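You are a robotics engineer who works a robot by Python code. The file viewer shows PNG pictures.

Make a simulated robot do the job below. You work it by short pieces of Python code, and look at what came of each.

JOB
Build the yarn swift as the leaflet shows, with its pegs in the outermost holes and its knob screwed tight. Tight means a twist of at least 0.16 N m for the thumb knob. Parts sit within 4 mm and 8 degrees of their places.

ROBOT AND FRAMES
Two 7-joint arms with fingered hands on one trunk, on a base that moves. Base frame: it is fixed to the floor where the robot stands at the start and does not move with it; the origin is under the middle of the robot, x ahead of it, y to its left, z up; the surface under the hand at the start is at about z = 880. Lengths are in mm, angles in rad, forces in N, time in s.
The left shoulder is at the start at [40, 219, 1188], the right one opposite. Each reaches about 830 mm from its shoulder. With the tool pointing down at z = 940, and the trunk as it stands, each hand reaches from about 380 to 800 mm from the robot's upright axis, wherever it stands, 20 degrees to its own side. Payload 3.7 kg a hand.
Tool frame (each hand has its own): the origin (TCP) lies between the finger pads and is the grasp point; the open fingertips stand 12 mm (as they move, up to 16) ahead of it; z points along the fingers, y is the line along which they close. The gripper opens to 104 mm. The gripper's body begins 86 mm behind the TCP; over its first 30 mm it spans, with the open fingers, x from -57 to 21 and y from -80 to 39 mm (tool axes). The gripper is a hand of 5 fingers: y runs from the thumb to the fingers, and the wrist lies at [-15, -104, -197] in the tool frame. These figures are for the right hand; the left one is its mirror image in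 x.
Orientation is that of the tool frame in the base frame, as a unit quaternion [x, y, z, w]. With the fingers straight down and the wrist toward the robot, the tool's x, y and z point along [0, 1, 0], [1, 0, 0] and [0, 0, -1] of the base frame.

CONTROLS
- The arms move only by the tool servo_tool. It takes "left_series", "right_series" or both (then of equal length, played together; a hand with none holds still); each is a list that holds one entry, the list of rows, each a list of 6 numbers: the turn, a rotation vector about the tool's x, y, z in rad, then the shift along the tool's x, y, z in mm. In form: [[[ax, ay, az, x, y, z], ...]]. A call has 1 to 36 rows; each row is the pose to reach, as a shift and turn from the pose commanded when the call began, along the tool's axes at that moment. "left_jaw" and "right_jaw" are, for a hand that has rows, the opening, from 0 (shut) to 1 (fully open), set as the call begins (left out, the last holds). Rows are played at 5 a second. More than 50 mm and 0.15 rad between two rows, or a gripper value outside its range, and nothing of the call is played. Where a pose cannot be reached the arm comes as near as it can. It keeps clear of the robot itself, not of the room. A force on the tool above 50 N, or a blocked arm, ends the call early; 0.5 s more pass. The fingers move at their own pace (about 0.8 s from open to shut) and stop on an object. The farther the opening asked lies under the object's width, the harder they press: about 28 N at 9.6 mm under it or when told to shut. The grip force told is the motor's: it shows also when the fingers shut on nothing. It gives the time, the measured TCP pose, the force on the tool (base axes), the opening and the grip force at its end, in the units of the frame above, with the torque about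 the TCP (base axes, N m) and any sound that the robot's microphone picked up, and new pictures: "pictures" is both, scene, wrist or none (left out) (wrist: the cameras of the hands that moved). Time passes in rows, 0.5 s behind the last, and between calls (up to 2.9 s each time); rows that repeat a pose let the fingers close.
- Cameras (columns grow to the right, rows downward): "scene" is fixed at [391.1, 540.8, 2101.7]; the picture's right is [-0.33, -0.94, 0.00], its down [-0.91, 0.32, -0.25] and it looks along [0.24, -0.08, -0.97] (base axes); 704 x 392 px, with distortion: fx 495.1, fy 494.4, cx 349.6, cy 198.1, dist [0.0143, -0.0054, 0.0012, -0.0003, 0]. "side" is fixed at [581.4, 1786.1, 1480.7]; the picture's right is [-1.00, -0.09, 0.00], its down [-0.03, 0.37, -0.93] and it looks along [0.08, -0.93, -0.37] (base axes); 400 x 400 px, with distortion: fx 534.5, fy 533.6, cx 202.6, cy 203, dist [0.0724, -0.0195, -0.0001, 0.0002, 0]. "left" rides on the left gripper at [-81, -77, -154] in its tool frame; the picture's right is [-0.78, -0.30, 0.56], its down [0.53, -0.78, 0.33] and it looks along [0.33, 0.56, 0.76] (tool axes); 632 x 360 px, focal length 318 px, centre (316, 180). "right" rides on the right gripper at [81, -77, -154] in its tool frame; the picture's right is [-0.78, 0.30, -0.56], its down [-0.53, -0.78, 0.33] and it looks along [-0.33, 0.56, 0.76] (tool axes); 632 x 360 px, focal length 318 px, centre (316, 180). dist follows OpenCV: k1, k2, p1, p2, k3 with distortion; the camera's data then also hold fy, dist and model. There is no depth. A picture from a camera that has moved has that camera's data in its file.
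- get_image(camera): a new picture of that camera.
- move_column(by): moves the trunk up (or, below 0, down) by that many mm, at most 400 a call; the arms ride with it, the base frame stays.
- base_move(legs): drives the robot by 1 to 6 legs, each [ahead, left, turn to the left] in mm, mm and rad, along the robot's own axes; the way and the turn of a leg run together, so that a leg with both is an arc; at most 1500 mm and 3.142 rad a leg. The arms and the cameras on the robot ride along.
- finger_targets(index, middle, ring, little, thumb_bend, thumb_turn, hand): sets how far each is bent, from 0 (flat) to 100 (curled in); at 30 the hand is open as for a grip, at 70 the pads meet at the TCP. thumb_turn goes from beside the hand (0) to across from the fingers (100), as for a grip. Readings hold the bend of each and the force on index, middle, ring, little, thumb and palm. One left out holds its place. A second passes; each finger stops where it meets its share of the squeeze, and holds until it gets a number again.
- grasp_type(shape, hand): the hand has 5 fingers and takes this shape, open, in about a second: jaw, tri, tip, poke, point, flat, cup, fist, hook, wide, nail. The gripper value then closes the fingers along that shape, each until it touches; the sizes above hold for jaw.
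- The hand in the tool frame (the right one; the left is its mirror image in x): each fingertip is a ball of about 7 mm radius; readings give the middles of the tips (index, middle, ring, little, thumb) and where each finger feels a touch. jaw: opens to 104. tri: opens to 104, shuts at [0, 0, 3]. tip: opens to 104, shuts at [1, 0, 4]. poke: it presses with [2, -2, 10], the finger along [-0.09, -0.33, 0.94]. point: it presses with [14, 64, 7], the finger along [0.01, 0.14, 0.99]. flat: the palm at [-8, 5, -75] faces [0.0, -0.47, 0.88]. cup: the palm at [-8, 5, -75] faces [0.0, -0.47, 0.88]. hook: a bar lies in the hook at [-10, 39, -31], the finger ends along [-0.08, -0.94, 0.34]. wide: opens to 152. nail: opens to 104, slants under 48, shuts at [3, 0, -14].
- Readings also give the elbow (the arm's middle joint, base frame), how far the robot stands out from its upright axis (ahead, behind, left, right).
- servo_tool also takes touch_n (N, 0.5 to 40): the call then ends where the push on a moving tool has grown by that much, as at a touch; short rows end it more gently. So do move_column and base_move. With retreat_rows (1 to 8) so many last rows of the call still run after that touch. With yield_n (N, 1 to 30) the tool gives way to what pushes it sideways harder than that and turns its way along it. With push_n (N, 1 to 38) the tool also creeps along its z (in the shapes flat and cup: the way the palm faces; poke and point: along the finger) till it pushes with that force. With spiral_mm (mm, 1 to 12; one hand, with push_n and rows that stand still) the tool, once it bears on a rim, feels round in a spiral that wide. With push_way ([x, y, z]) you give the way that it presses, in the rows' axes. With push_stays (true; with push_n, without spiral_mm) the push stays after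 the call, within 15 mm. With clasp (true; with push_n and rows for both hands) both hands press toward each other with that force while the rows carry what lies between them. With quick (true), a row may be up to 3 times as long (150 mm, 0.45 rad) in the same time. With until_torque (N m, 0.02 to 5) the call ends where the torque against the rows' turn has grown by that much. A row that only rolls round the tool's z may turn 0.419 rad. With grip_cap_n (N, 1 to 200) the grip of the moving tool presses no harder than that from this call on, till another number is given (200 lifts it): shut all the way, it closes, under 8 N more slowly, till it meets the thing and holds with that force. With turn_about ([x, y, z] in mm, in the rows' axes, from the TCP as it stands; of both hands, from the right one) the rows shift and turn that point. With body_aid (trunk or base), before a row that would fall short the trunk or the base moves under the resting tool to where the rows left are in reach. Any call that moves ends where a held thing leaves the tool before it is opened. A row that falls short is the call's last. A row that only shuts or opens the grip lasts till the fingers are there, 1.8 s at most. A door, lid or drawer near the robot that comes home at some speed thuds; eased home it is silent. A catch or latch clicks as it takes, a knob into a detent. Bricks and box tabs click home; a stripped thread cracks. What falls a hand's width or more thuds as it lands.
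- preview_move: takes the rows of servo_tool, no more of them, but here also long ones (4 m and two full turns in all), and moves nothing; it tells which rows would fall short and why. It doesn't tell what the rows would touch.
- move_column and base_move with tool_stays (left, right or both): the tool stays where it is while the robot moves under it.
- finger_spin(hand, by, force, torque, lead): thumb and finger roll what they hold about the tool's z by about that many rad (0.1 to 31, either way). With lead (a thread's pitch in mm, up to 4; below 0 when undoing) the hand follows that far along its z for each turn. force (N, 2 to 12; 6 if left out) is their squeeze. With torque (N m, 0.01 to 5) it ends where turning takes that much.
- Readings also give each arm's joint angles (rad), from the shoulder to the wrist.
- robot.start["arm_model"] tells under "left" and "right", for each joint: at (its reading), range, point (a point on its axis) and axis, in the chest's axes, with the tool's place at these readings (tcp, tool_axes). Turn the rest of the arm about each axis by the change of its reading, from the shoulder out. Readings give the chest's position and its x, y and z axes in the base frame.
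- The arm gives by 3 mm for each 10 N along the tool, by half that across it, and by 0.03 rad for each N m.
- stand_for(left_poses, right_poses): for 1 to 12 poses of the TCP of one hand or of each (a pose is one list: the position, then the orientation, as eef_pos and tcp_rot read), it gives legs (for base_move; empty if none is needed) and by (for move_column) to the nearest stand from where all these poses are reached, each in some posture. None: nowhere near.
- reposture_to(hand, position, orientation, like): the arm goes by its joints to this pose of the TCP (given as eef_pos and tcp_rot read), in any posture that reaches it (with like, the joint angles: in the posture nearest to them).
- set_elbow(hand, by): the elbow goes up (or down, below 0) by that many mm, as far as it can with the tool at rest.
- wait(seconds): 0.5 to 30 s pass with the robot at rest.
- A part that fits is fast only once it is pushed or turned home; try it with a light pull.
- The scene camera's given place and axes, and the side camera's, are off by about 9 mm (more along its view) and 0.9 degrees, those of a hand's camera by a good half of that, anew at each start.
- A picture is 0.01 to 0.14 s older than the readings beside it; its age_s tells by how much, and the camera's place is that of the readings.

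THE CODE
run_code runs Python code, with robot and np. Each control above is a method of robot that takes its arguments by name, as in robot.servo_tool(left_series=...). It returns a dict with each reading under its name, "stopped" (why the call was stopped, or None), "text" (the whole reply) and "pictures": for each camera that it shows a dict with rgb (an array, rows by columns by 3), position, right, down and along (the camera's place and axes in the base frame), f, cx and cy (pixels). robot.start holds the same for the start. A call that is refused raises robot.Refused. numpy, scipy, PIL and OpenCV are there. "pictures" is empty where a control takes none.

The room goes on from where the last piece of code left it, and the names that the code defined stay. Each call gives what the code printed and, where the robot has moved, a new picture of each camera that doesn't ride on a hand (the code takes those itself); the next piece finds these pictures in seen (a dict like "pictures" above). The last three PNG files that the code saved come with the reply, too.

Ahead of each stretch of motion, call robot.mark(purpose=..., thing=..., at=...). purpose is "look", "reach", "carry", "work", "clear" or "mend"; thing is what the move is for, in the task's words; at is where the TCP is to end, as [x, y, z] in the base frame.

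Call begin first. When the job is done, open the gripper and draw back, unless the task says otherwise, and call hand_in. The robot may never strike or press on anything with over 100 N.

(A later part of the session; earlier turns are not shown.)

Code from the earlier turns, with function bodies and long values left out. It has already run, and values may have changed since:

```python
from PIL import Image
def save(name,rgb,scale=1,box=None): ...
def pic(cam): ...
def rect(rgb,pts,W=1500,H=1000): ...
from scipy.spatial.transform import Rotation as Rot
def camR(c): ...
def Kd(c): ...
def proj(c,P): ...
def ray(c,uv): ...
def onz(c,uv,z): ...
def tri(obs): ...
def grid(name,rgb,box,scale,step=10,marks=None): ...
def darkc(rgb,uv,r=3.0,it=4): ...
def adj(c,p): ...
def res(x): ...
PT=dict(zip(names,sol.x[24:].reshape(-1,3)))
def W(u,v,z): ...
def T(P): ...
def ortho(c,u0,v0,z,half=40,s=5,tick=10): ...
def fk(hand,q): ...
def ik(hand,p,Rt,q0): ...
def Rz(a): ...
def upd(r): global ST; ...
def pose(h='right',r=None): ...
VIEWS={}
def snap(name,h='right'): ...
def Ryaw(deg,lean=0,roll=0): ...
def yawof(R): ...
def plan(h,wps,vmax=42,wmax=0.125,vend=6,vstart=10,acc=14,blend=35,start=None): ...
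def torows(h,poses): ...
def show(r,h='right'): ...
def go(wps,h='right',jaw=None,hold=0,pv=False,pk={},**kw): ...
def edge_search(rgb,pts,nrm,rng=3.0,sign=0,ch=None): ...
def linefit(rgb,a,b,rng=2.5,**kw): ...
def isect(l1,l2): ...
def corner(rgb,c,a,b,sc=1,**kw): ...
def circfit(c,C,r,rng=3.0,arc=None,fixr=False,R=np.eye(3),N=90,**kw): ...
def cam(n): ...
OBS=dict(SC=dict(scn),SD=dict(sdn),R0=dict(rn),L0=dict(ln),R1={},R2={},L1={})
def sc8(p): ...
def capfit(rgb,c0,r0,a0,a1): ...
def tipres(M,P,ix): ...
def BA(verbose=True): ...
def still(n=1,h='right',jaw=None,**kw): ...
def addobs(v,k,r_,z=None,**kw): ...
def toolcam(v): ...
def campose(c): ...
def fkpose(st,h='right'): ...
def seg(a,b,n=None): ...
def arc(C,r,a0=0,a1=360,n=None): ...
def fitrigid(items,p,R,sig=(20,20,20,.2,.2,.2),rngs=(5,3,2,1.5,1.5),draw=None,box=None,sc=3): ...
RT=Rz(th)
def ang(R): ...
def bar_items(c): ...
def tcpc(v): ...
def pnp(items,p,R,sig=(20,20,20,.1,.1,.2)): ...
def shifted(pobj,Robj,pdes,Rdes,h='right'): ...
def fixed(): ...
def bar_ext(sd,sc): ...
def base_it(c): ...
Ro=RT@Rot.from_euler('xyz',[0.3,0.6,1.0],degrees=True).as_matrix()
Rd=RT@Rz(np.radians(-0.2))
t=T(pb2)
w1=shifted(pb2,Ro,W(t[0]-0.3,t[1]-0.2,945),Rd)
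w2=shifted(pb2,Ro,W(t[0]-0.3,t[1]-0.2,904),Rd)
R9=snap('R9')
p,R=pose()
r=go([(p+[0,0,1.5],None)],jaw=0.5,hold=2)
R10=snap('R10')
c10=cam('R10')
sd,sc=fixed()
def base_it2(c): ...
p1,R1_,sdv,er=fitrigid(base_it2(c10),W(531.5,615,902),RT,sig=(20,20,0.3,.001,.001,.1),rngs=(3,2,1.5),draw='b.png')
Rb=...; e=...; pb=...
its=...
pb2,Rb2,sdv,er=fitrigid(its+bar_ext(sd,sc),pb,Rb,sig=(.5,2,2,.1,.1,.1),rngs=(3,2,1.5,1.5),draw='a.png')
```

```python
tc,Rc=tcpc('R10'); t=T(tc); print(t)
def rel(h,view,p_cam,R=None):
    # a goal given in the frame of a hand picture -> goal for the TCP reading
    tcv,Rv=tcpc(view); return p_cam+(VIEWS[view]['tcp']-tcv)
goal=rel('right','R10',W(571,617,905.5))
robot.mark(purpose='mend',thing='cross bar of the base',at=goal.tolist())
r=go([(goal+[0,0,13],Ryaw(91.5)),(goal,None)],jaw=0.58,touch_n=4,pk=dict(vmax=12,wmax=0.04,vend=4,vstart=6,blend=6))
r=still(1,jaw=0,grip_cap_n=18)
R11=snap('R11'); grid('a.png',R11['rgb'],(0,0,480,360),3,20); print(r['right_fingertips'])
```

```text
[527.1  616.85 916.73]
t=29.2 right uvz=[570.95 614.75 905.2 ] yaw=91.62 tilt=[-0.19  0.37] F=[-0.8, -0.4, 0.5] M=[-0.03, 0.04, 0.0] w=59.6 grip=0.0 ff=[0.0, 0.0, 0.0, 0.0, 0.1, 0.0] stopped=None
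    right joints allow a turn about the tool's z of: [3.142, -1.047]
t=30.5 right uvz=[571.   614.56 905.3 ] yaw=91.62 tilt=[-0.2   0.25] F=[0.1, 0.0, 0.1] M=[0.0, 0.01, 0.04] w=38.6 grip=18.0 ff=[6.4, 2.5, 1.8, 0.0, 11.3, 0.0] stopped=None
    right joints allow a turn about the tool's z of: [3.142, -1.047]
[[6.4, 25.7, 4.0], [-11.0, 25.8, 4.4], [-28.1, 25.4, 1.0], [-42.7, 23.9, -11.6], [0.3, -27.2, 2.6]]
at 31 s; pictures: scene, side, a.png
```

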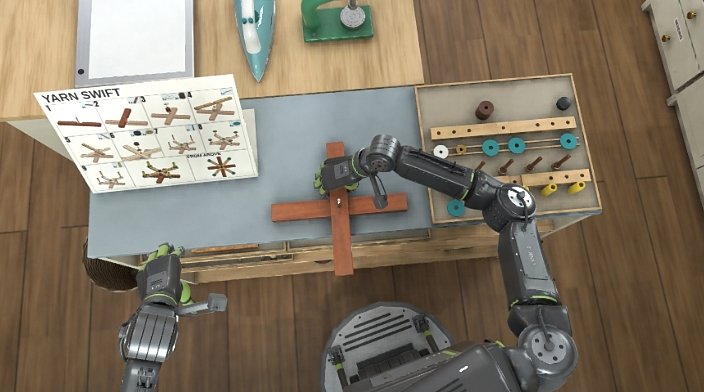

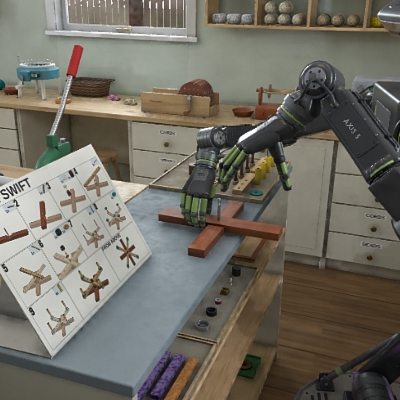

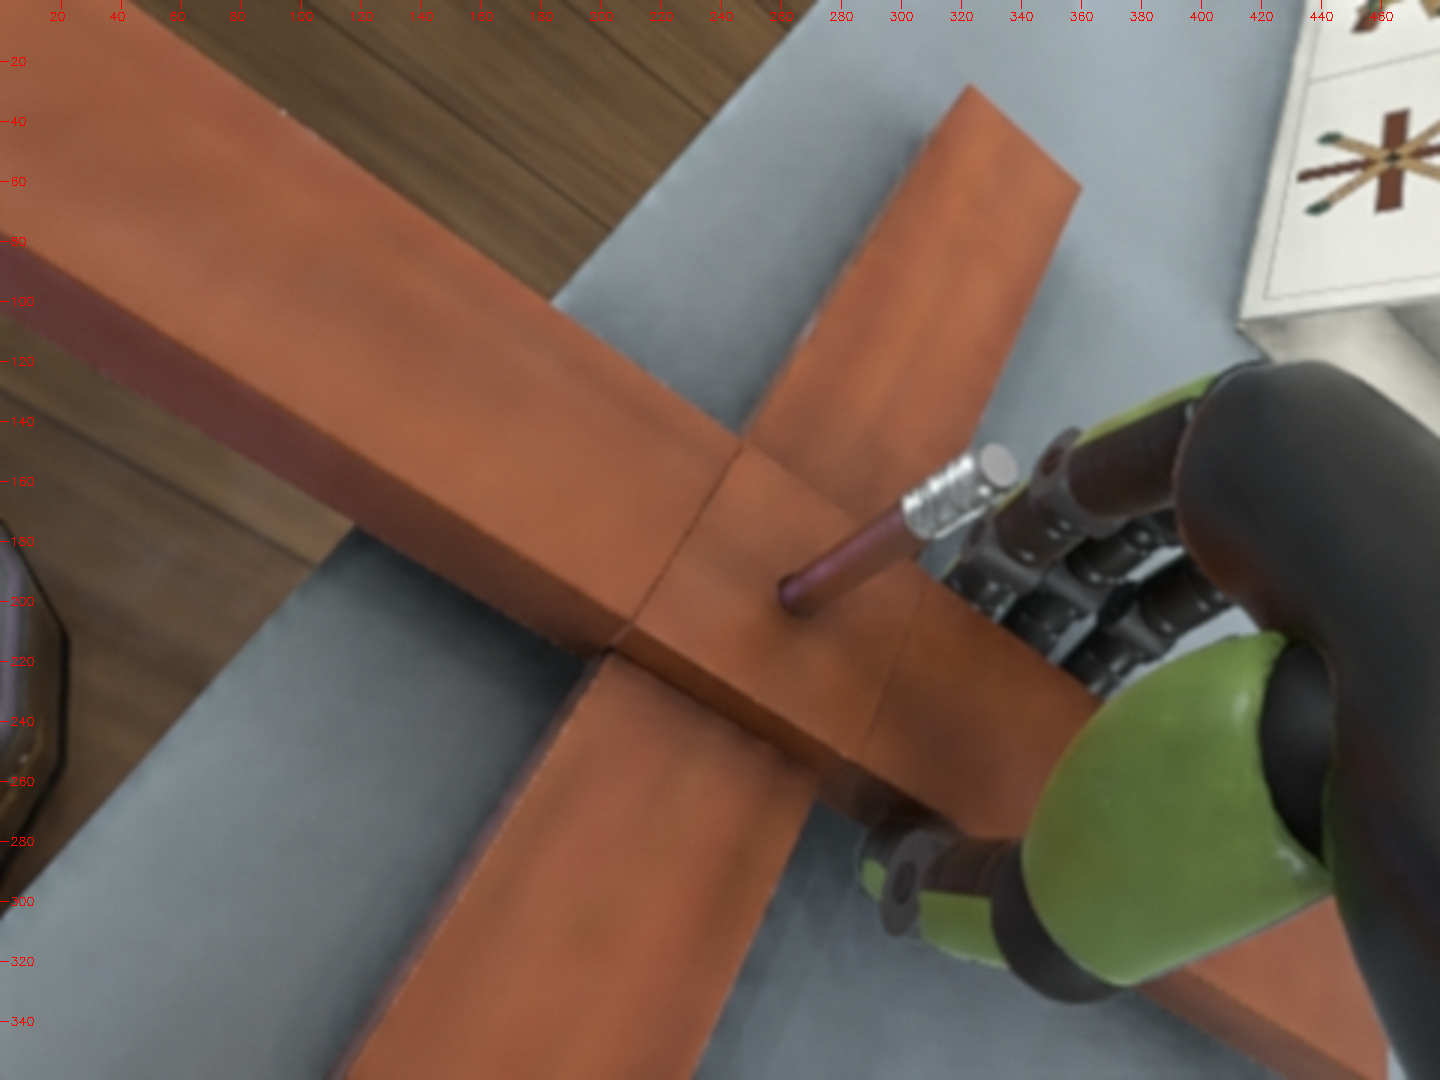

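```python
c11=cam('R11'); sd,sc=fixed()
def base_it3(c):
    return [(c,seg((22,-68,0),(22,-28,0))),(c,seg((-22,-68,0),(-22,-28,0))),(c,seg((-19,170,0),(19,170,0))),(c,seg((22,65,0),(22,165,0))),(c,seg((-22,40,0),(-22,165,0))),(c,seg((-19,-22.3,0),(19,-22.3,0)))]
p1,R1_,sdv,er=fitrigid(base_it3(c11),W(531.5,616,902),RT,sig=(20,20,0.3,.001,.001,.1),rngs=(3,2,1.5)); print('base',T(p1),ang(R1_),sdv,er)
its=[(c11,seg((-150,22,0),(5,22,0))),(c11,seg((-125,-22,0),(30,-22,0))),(c11,seg((-125,-22,-21),(-40,-22,-21))),(c11,seg((-22.3,-18,0),(-22.3,18,0)),dict(sign=1)),(c11,seg((130,-22,0),(200-35,-22,0)))]
pb2,Rb2,sdv,er=fitrigid(its[:3]+[(sd,seg((90,22,-22),(165,22,-22))),(sd,seg((-165,22,-22),(-30,22,-22))),(sd,seg((-165,22,0),(-50,22,0)))],p1+[0,0,9],RT@Rot.from_euler('xyz',[-5,0,0],degrees=True).as_matrix(),sig=(.2,.6,2,.1,.1,.1),rngs=(3,2,1.5,1.5),draw='a.png'); print(T(pb2),ang(Rb2),sdv,er)
C,rr,e,n=circfit(c11,onz(c11,(331.5,154.5),972),4); print('bolt top',T(C),rr,e)
```

```text
base [530.2  615.18 902.2 ] [0.07 0.01 0.06] [0.06 0.09 0.15 0.04 0.06 0.02] [-0.05, 0.01, -0.1, -0.02, 0.01, 0.04]
[529.99 616.14 911.2 ] [-6.05 -0.31 -1.13] [0.2  0.09 0.12 0.12 0.07 0.04] [0.04, 0.04, 0.03, 0.01, 0.18, -0.11]
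bolt top [530.37 615.6  972.  ] 3.6658413104749283 0.20352137815235288
at 31 s; pictures: a.png
```

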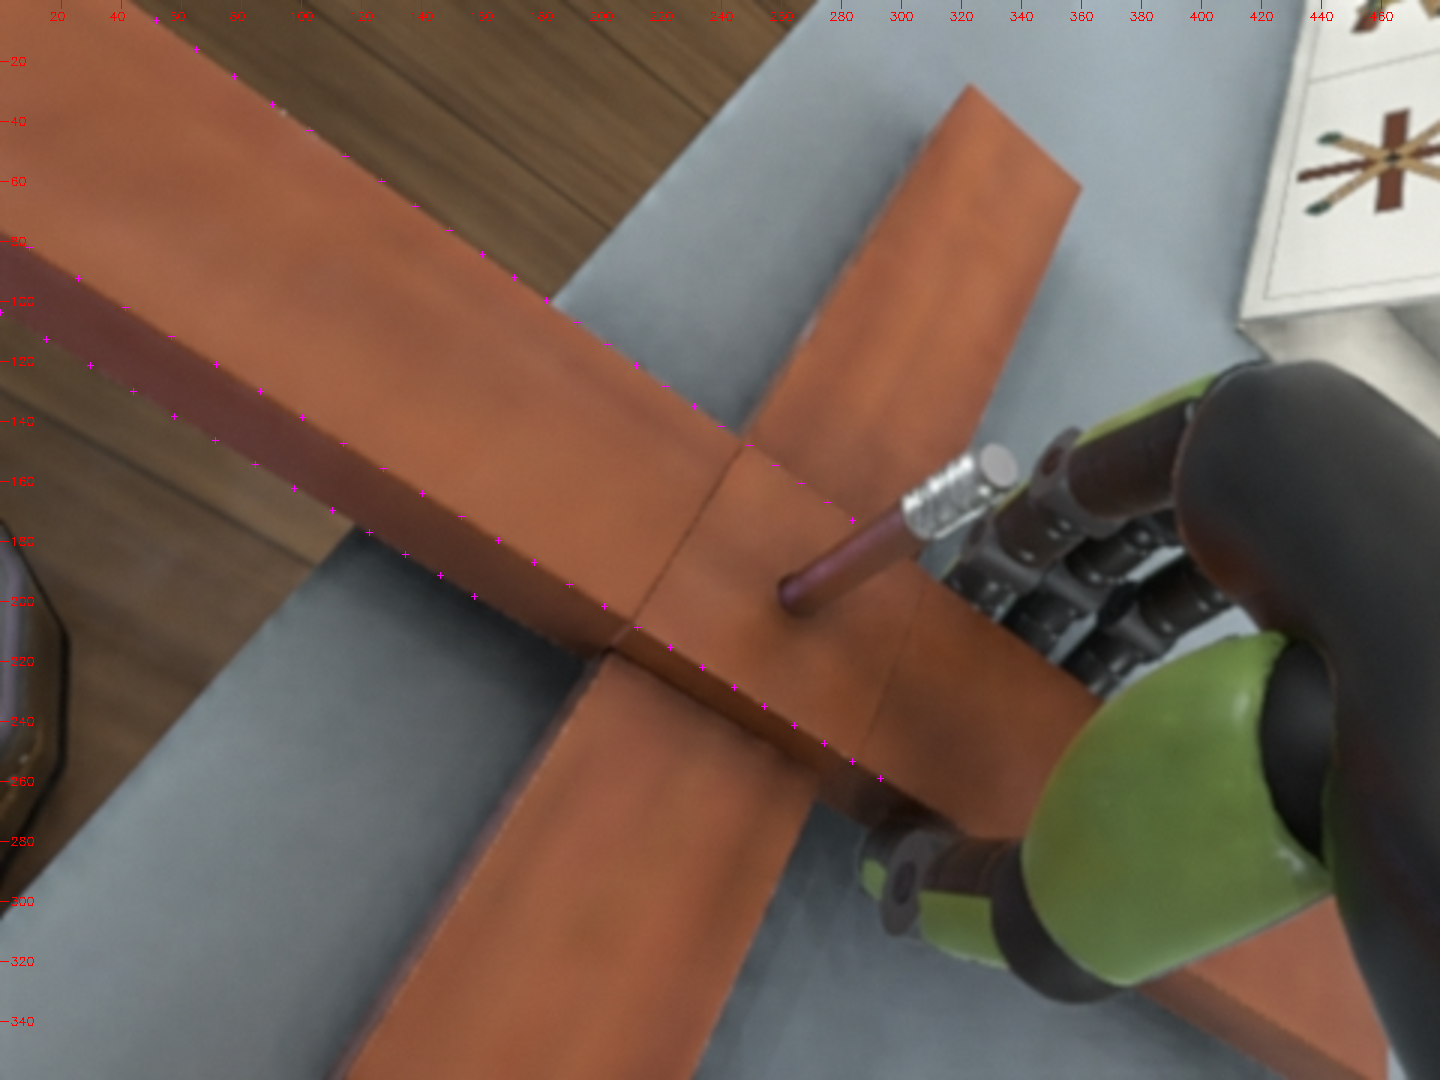

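```python
def RE(x,y,z): return RT@Rot.from_euler('xyz',[x,y,z],degrees=True).as_matrix()
ws=[shifted(pb2,Rb2,W(530.1,615.7,912.8),RE(-2.2,0,0.06)),shifted(pb2,Rb2,W(530.1,615.3,910),RE(0,0,0.06)),shifted(pb2,Rb2,W(530.1,615.2,900.5),RE(0,0,0.06))]
robot.mark(purpose='work',thing='cross bar of the base',at=ws[-1][0].tolist())
r=go(ws,touch_n=8,pk=dict(vmax=2,wmax=0.02,vend=2,vstart=2,blend=0.5))
R12=snap('R12'); grid('a.png',R12['rgb'],(0,0,480,360),3,20)
grid('b.png',pic('side')['rgb'],(150,170,290,270),9,10)
```

```text
t=32.9 right uvz=[571.45 616.01 894.8 ] yaw=92.52 tilt=[-5.99  0.04] F=[0.3, 1.6, 1.7] M=[-0.03, 0.07, -0.08] w=35.8 grip=18.2 ff=[10.7, 5.2, 2.3, 0.1, 17.5, 0.1] stopped=None
    right joints allow a turn about the tool's z of: [3.491, -1.222]
at 33 s; pictures: scene, side, a.png, b.png
```

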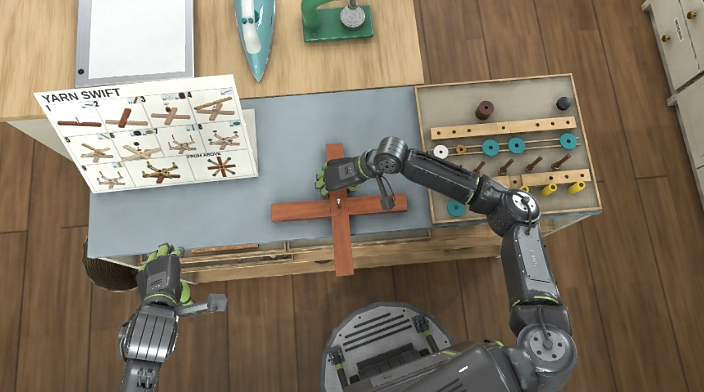

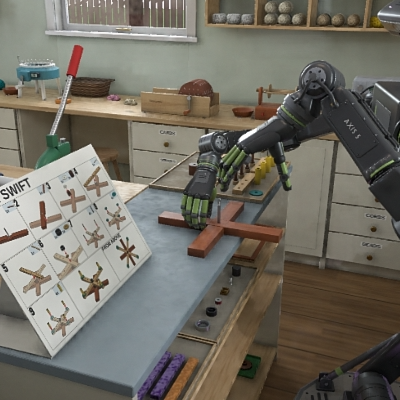

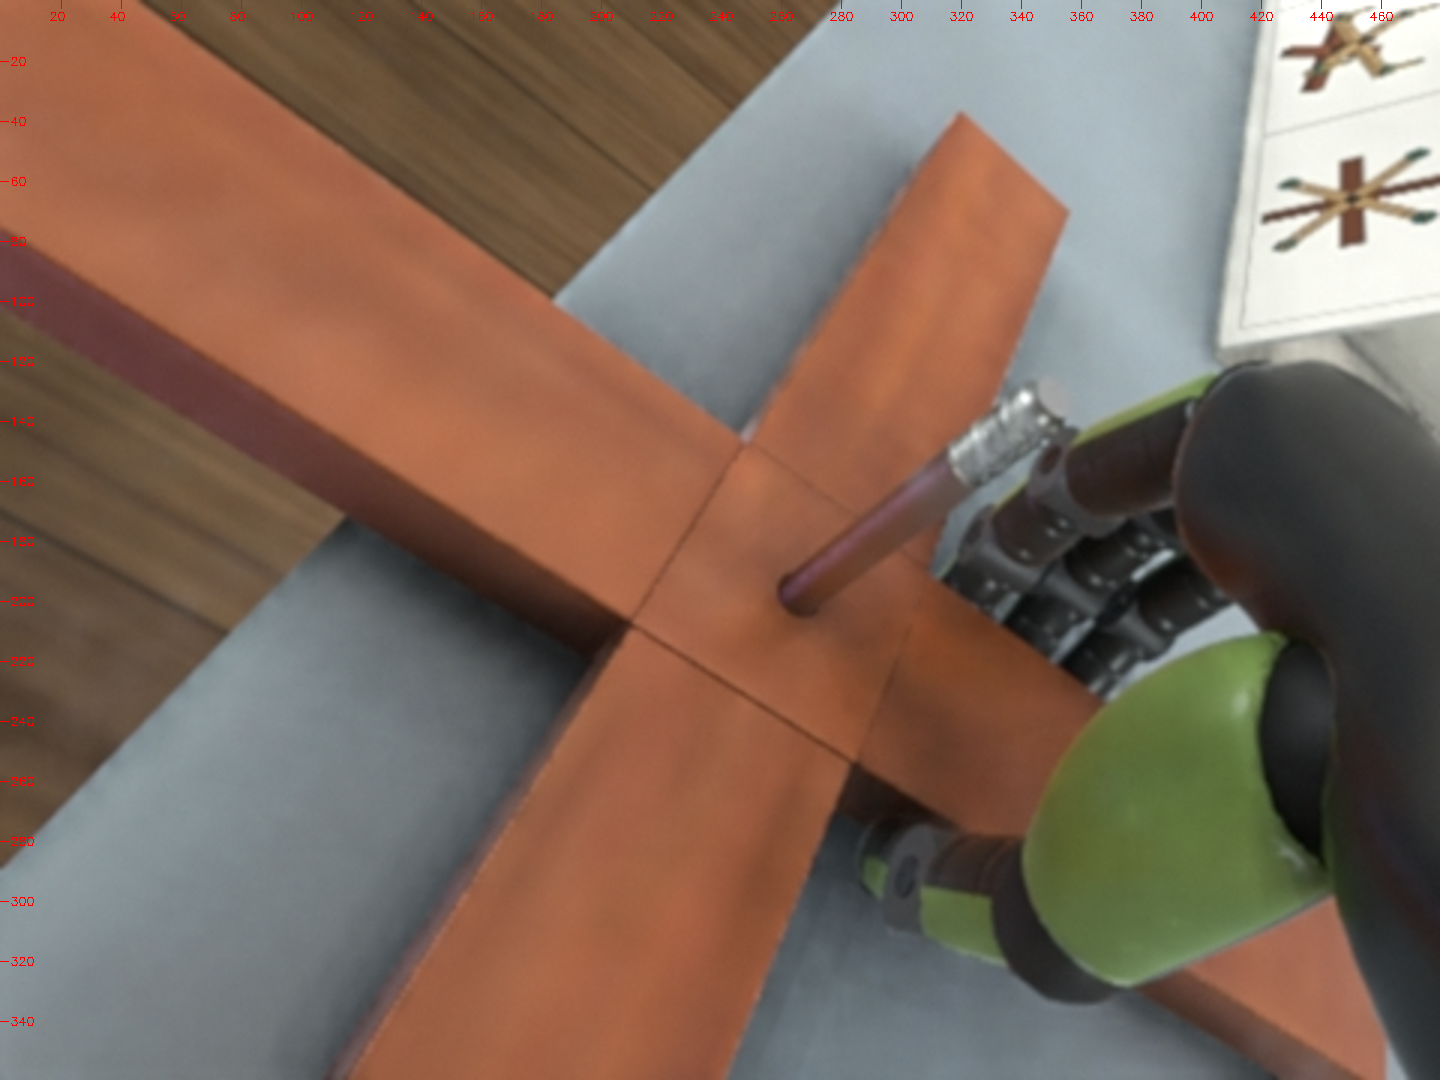

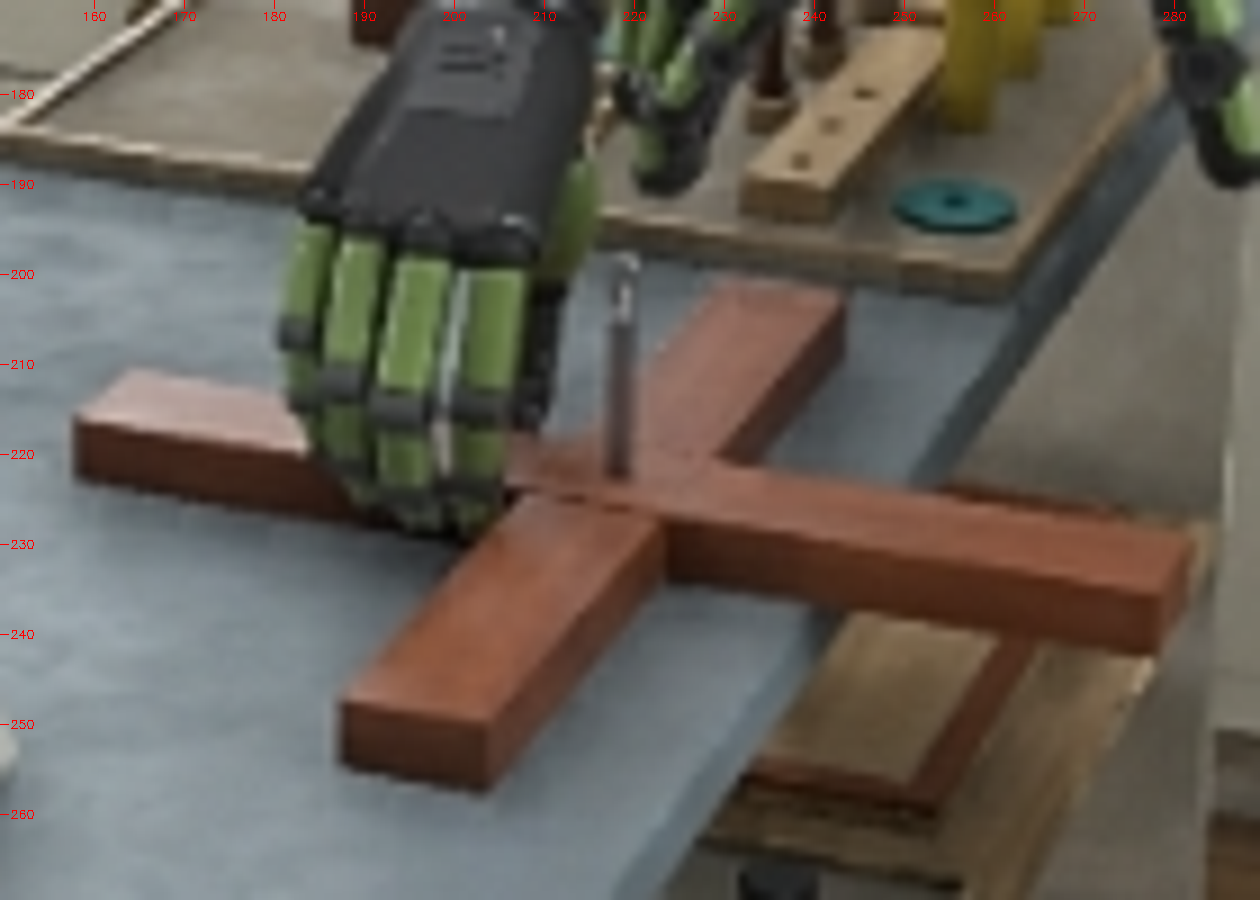

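```python
p,R=pose(); t=T(p); sp=T(PT['spacer'])
robot.mark(purpose='clear',thing='cross bar of the base',at=W(t[0]+3,t[1],930).tolist())
r=go([(p+[0,0,2],None)],jaw=0.56)
robot.mark(purpose='reach',thing='spacer',at=W(sp[0],sp[1],915).tolist())
r=go([(W(t[0]+8,t[1],975),Ryaw(85)),(W(sp[0]-10,sp[1]+40,1010),Ryaw(20)),(W(sp[0],sp[1]+2,975),Ryaw(12))],pk=dict(vstart=6,wmax=0.14))
r=upd(robot.grasp_type(shape='tri',hand='right')); show(r); print(r['right_fingertips'],r['right_bend'])
R13=snap('R13'); grid('a.png',R13['rgb'],(0,0,480,360),3,20,marks=proj(cam('R13'),[PT['spacer']]))
grid('b.png',pic('side')['rgb'],(150,80,290,200),9,10)
```

```text
t=33.6 right uvz=[571.36 615.99 895.2 ] yaw=92.41 tilt=[-5.66 -0.1 ] F=[-0.2, -0.2, 0.5] M=[0.0, -0.03, -0.01] w=43.0 grip=0.1 ff=[0.1, 0.0, 0.0, 0.0, 0.1, 0.0] stopped=None
    right joints allow a turn about the tool's z of: [3.491, -1.222]
t=37.9 right uvz=[755.64 218.21 975.1 ] yaw=12.30 tilt=[0.09 0.4 ] F=[-0.3, -0.1, 0.4] M=[0.0, 0.0, -0.02] w=58.7 grip=0.1 ff=[0.0, 0.0, 0.0, 0.1, 0.0, 0.0] stopped=None
    right joints allow a turn about the tool's z of: [1.92, -1.047]
t=38.8 right uvz=[754.28 217.45 975.  ] yaw=12.30 tilt=[0.09 0.4 ] F=[-0.1, 0.3, -0.3] M=[0.01, -0.01, -0.04] w=98.0 grip=0.0 ff=[0.1, 0.1, 0.0, 0.0, 0.1, 0.1] stopped=None
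[[9.0, 58.3, 3.5], [-9.1, 58.7, 3.5], [-24.6, -6.4, -53.1], [-35.6, -9.9, -56.9], [0.4, -59.2, 1.6]] [30.0, 31.0, 93.0, 93.0, 34.0, 97.0]
at 39 s; pictures: scene, side, a.png, b.png
```

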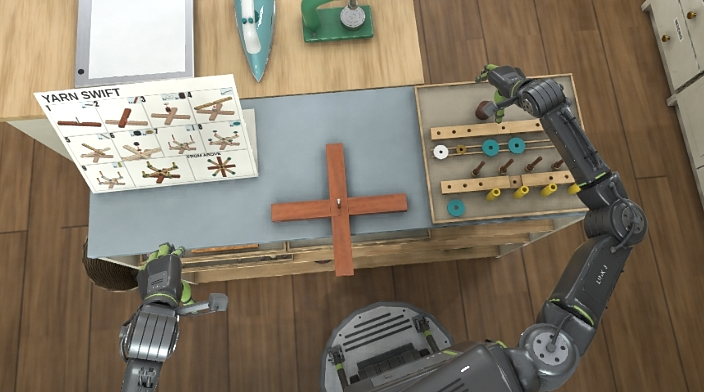

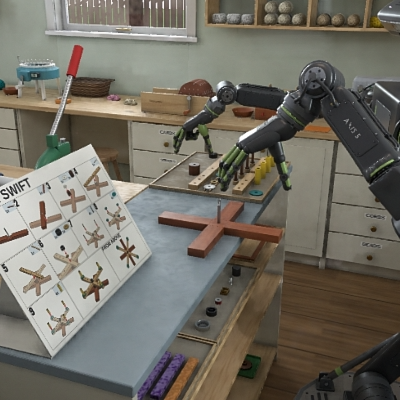

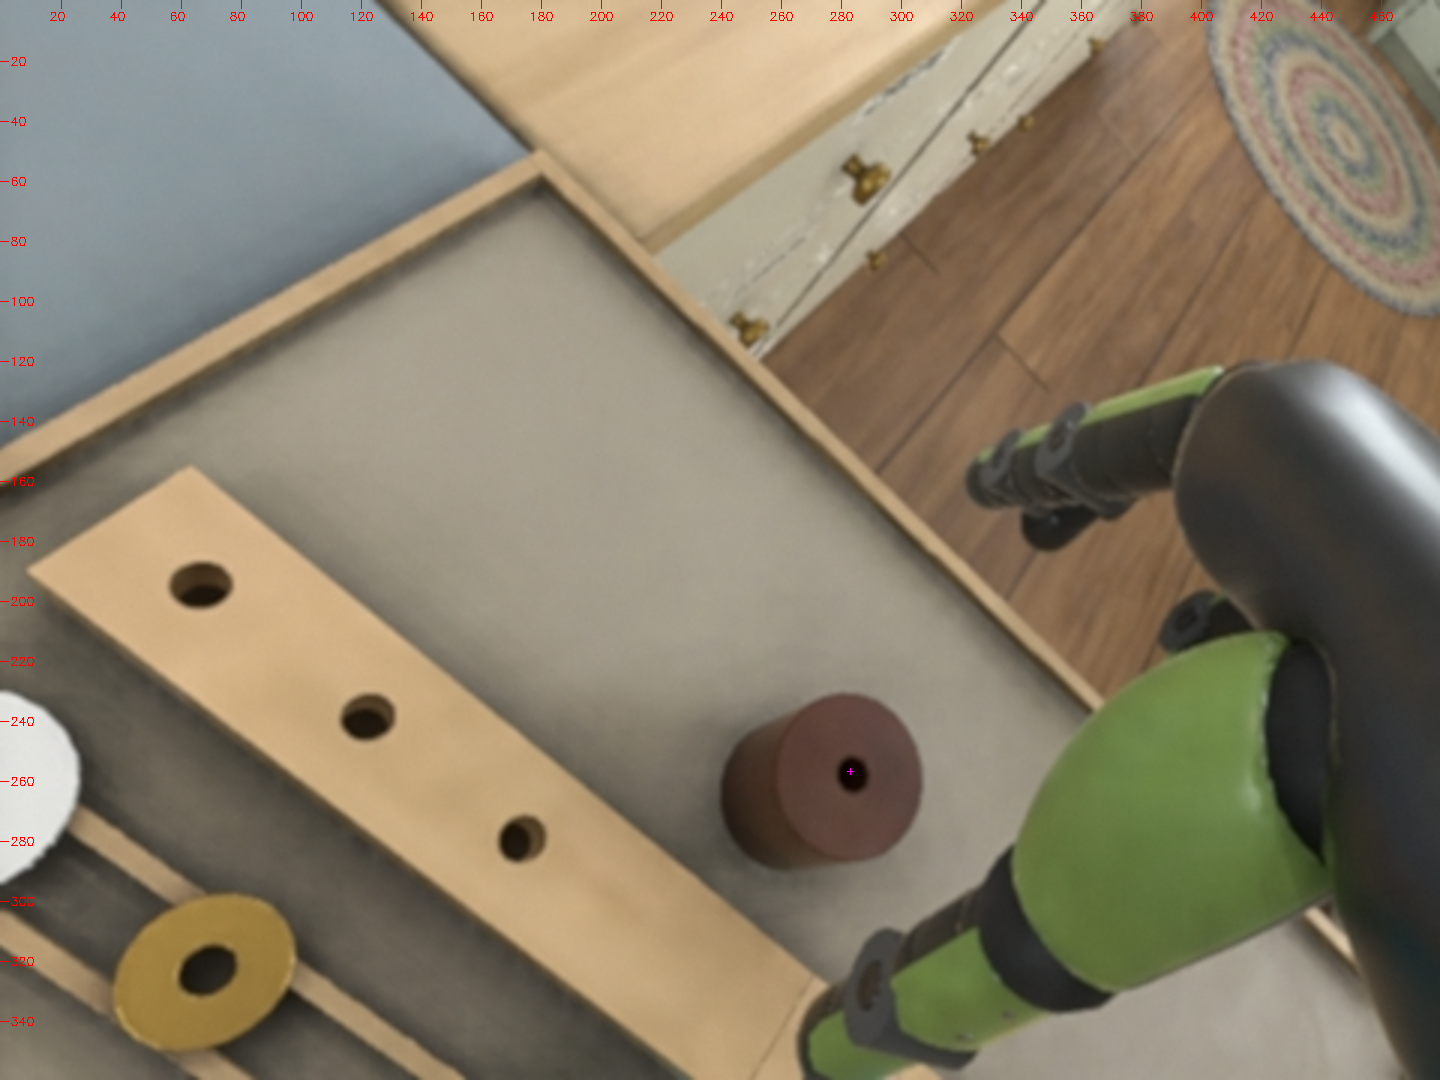

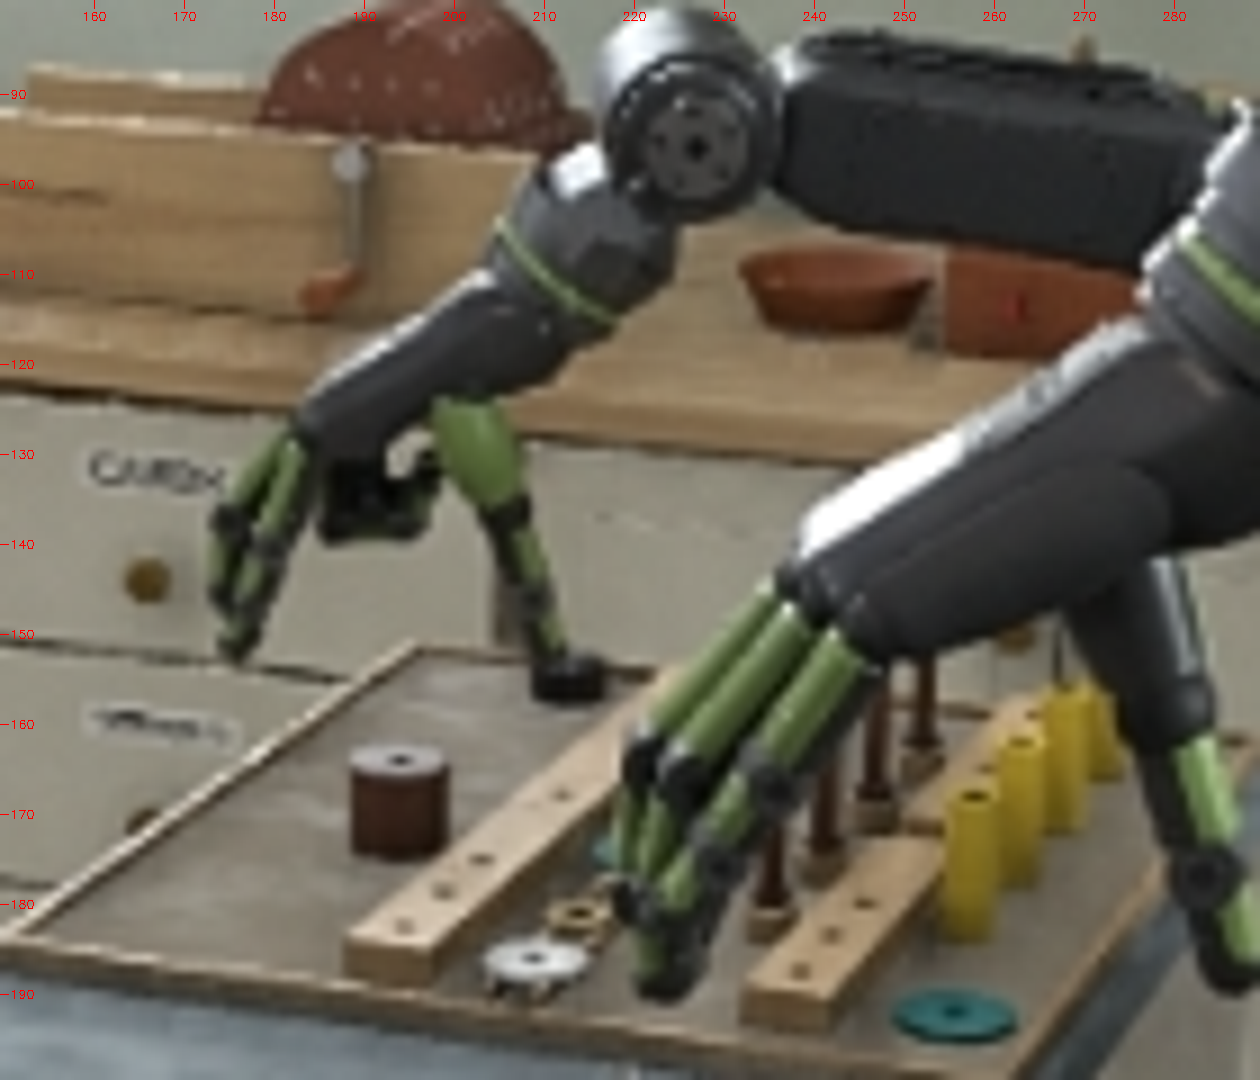

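```python
addobs('R13','spacer',4.2); 
for k,r_ in (('B0',5),('B1',5),('B2',5),('brass',4.2)): addobs('R13',k,r_)
c=cam('R13'); C,rr,e,n=circfit(c,PT['spacer'],20,ch=None,rng=2.5); print('spacer rim',T(C),rr,e,n)
C,rr,e,n=circfit(c,PT['brass'],13,rng=2.5); print('brass rim',T(C),rr,e,n)
C=onz(c,OBS['R13']['spacer'],PT['spacer'][2])
goal=rel('right','R13',C+[0,0,-9])
robot.mark(purpose='reach',thing='spacer',at=goal.tolist())
r=go([(goal+[0,0,25],Ryaw(12)),(goal,None)],jaw=0.55,pk=dict(vmax=22,vend=5,vstart=8,blend=10))
R14=snap('R14')
r=still(2,jaw=0,grip_cap_n=14); print(r['right_fingertips'],r['right_bend'])
R15=snap('R15')
Image.fromarray(np.hstack([R14['rgb'][130:350,220:440],R15['rgb'][130:350,220:440]])).resize((1540,770),Image.BICUBIC).save('a.png')
for v in ('R14','R15'):
    c=cam(v); tcv,Rv=tcpc(v); C,rr,e,n=circfit(c,PT['spacer'],4.25,rng=5,sign=1); print(v,T(C),rr,e,n,'in tool',Rv.T@(C-tcv))
```

```text
R13 spacer [753.12 212.32 924.46] 4.02 0.06 90
R13 B0 [701.98 339.99 904.1 ] 4.75 0.1 90
R13 B1 [701.93 299.98 904.12] 4.71 0.05 90
R13 B2 [701.82 259.83 904.1 ] 4.69 0.11 90
R13 brass [653.96 286.67 898.13] 4.17 0.07 90
spacer rim [753.12 212.38 924.46] 19.693484785201303 0.10713228098293955 79
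brass rim [653.92 286.64 898.13] 13.079928739242781 0.18763634122005882 90
t=40.4 right uvz=[751.81 209.71 915.9 ] yaw=11.82 tilt=[ 0.4  -0.09] F=[-0.5, 0.4, 3.0] M=[0.0, 0.15, 0.03] w=57.3 grip=0.1 ff=[0.0, 0.0, 0.1, 0.0, 3.3, 0.0] stopped=None
    right joints allow a turn about the tool's z of: [1.92, -0.873]
t=41.9 right uvz=[752.08 209.88 915.7 ] yaw=11.82 tilt=[0.41 0.07] F=[-0.2, 0.8, 1.2] M=[0.0, -0.01, -0.02] w=30.8 grip=11.5 ff=[5.7, 3.9, 0.1, 0.1, 10.0, 0.0] stopped=None
    right joints allow a turn about the tool's z of: [1.92, -0.873]
[[9.1, 21.1, 4.5], [-9.0, 19.9, 4.4], [-25.5, -6.9, -58.7], [-36.1, -8.1, -63.9], [-0.7, -27.1, 2.2]] [59.0, 60.0, 97.0, 98.0, 56.0, 100.0]
R14 [752.56 211.89 924.46] 4.170665883415165 0.10386936427791976 90 in tool [ 0.2   1.22 -8.29]
R15 [748.59 210.86 924.46] 4.183068311577653 0.0933640670771706 90 in tool [-0.13 -3.19 -8.57]
at 42 s; pictures: scene, side, a.png
```

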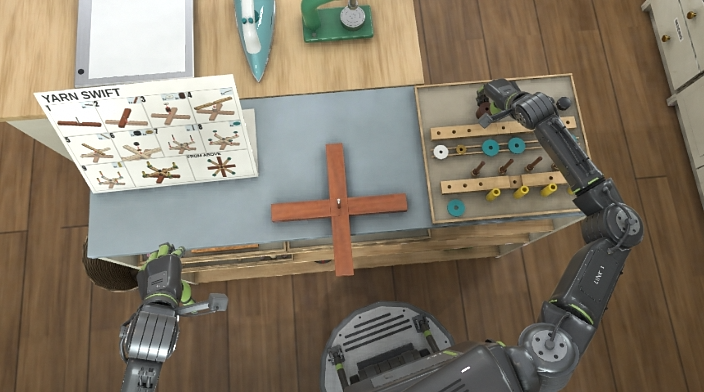

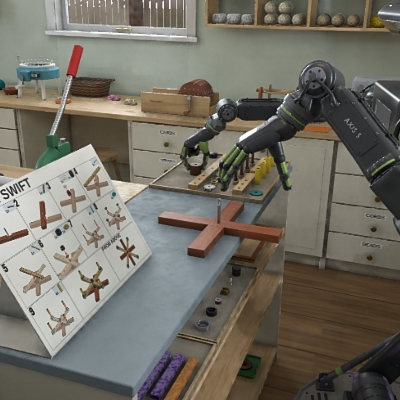

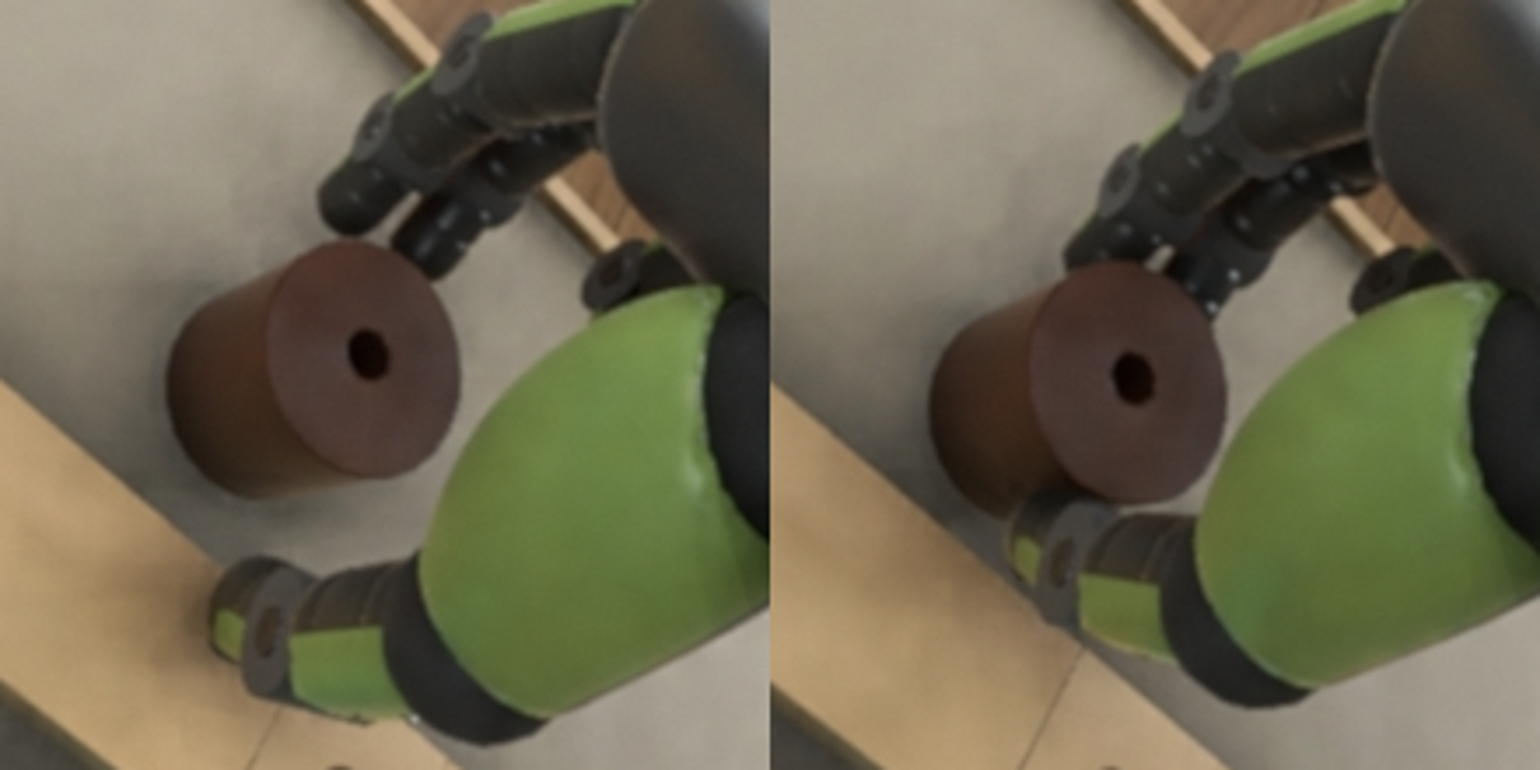

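```python
BOLT=W(530.5,616,972)
def cyl_items(c,p,R,r,h,top=(0,360),hole=None,bottom=True,sides=(1,1),zs=None):
    d=R.T@(c['position']-p); a=np.degrees(np.arctan2(d[1],d[0])); half=np.degrees(np.arccos(min(1,r/np.hypot(d[0],d[1]))))
    its=[]
    if top: its.append((c,arc((0,0,0),r,a+top[0],a+top[1])))
    if hole: its.append((c,arc((0,0,0),hole,n=40)))
    if bottom:
        b=bottom if bottom is not True else (-half+8,half-8)
        its.append((c,arc((0,0,-h),r,a+b[0],a+b[1])))
    zs=zs or (-2,-h+2)
    for sg,on in zip((-1,1),sides):
        if on:
            e=r*np.array([np.cos(np.radians(a+sg*half)),np.sin(np.radians(a+sg*half)),0]); its.append((c,seg(e+[0,0,zs[0]],e+[0,0,zs[1]],n=max(8,int(abs(zs[1]-zs[0]))))))
    return its
c=cam('R14'); C=circfit(c,PT['spacer'],4.25,rng=5,sign=1)[0]
for r_,h_ in ((19.8,36),(19.9,36),(20,36),(19.9,35),(19.9,37)):
    pp,RR,sdv,er=fitrigid(cyl_items(c,C,RT,r_,h_,hole=4.17),C,RT,sig=(5,5,5,.1,.1,1e-4),rngs=(2,1.5,1.5)); print(r_,h_,T(pp),ang(RR),sdv,er)
p,R=pose(); t=T(p); Rg=Ryaw(45)
goal=BOLT+[0,0,12+27.5]-Rg@np.array([0,-3,0])
robot.mark(purpose='carry',thing='spacer',at=goal.tolist())
r=go([(p+[0,0,85],None),(goal+W(25,-45,22),Ryaw(41)),(goal,Rg)],pk=dict(vstart=6,blend=45))
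R16=snap('R16'); grid('a.png',R16['rgb'],(100,60,450,360),4,20)
grid('b.png',pic('side')['rgb'],(170,140,270,240),10,10)
```

```text
19.8 36 [753.2  211.47 923.46] [0.52 0.06 0.  ] [0.13 0.15 0.26 0.21 0.2  0.01] [0.18, 0.06, 0.11, -0.16, 0.44]
19.9 36 [753.6  211.2  922.82] [0.55 0.15 0.  ] [0.14 0.16 0.26 0.21 0.21 0.01] [0.18, 0.09, 0.12, -0.18, 0.48]
20 36 [753.98 210.95 922.22] [0.56 0.24 0.  ] [0.14 0.16 0.26 0.21 0.21 0.01] [0.17, 0.11, 0.14, -0.21, 0.53]
19.9 35 [753.15 211.51 923.53] [0.66 0.79 0.  ] [0.14 0.16 0.27 0.22 0.21 0.01] [0.16, 0.06, 0.16, -0.22, 0.75]
19.9 37 [753.91 210.99 922.33] [ 0.33 -0.43 -0.  ] [0.13 0.15 0.26 0.2  0.2  0.01] [0.14, 0.1, 0.0, -0.08, 0.25]
t=46.4 right uvz=[ 531.79  618.22 1007.4 ] yaw=44.92 tilt=[-0.31 -0.09] F=[-0.3, 0.1, -0.5] M=[-0.03, 0.0, 0.01] w=31.6 grip=10.2 ff=[5.4, 4.1, 0.0, 0.1, 9.3, 0.0] stopped=None
    right joints allow a turn about the tool's z of: [2.793, -2.443]
at 46 s; pictures: scene, side, a.png, b.png
```

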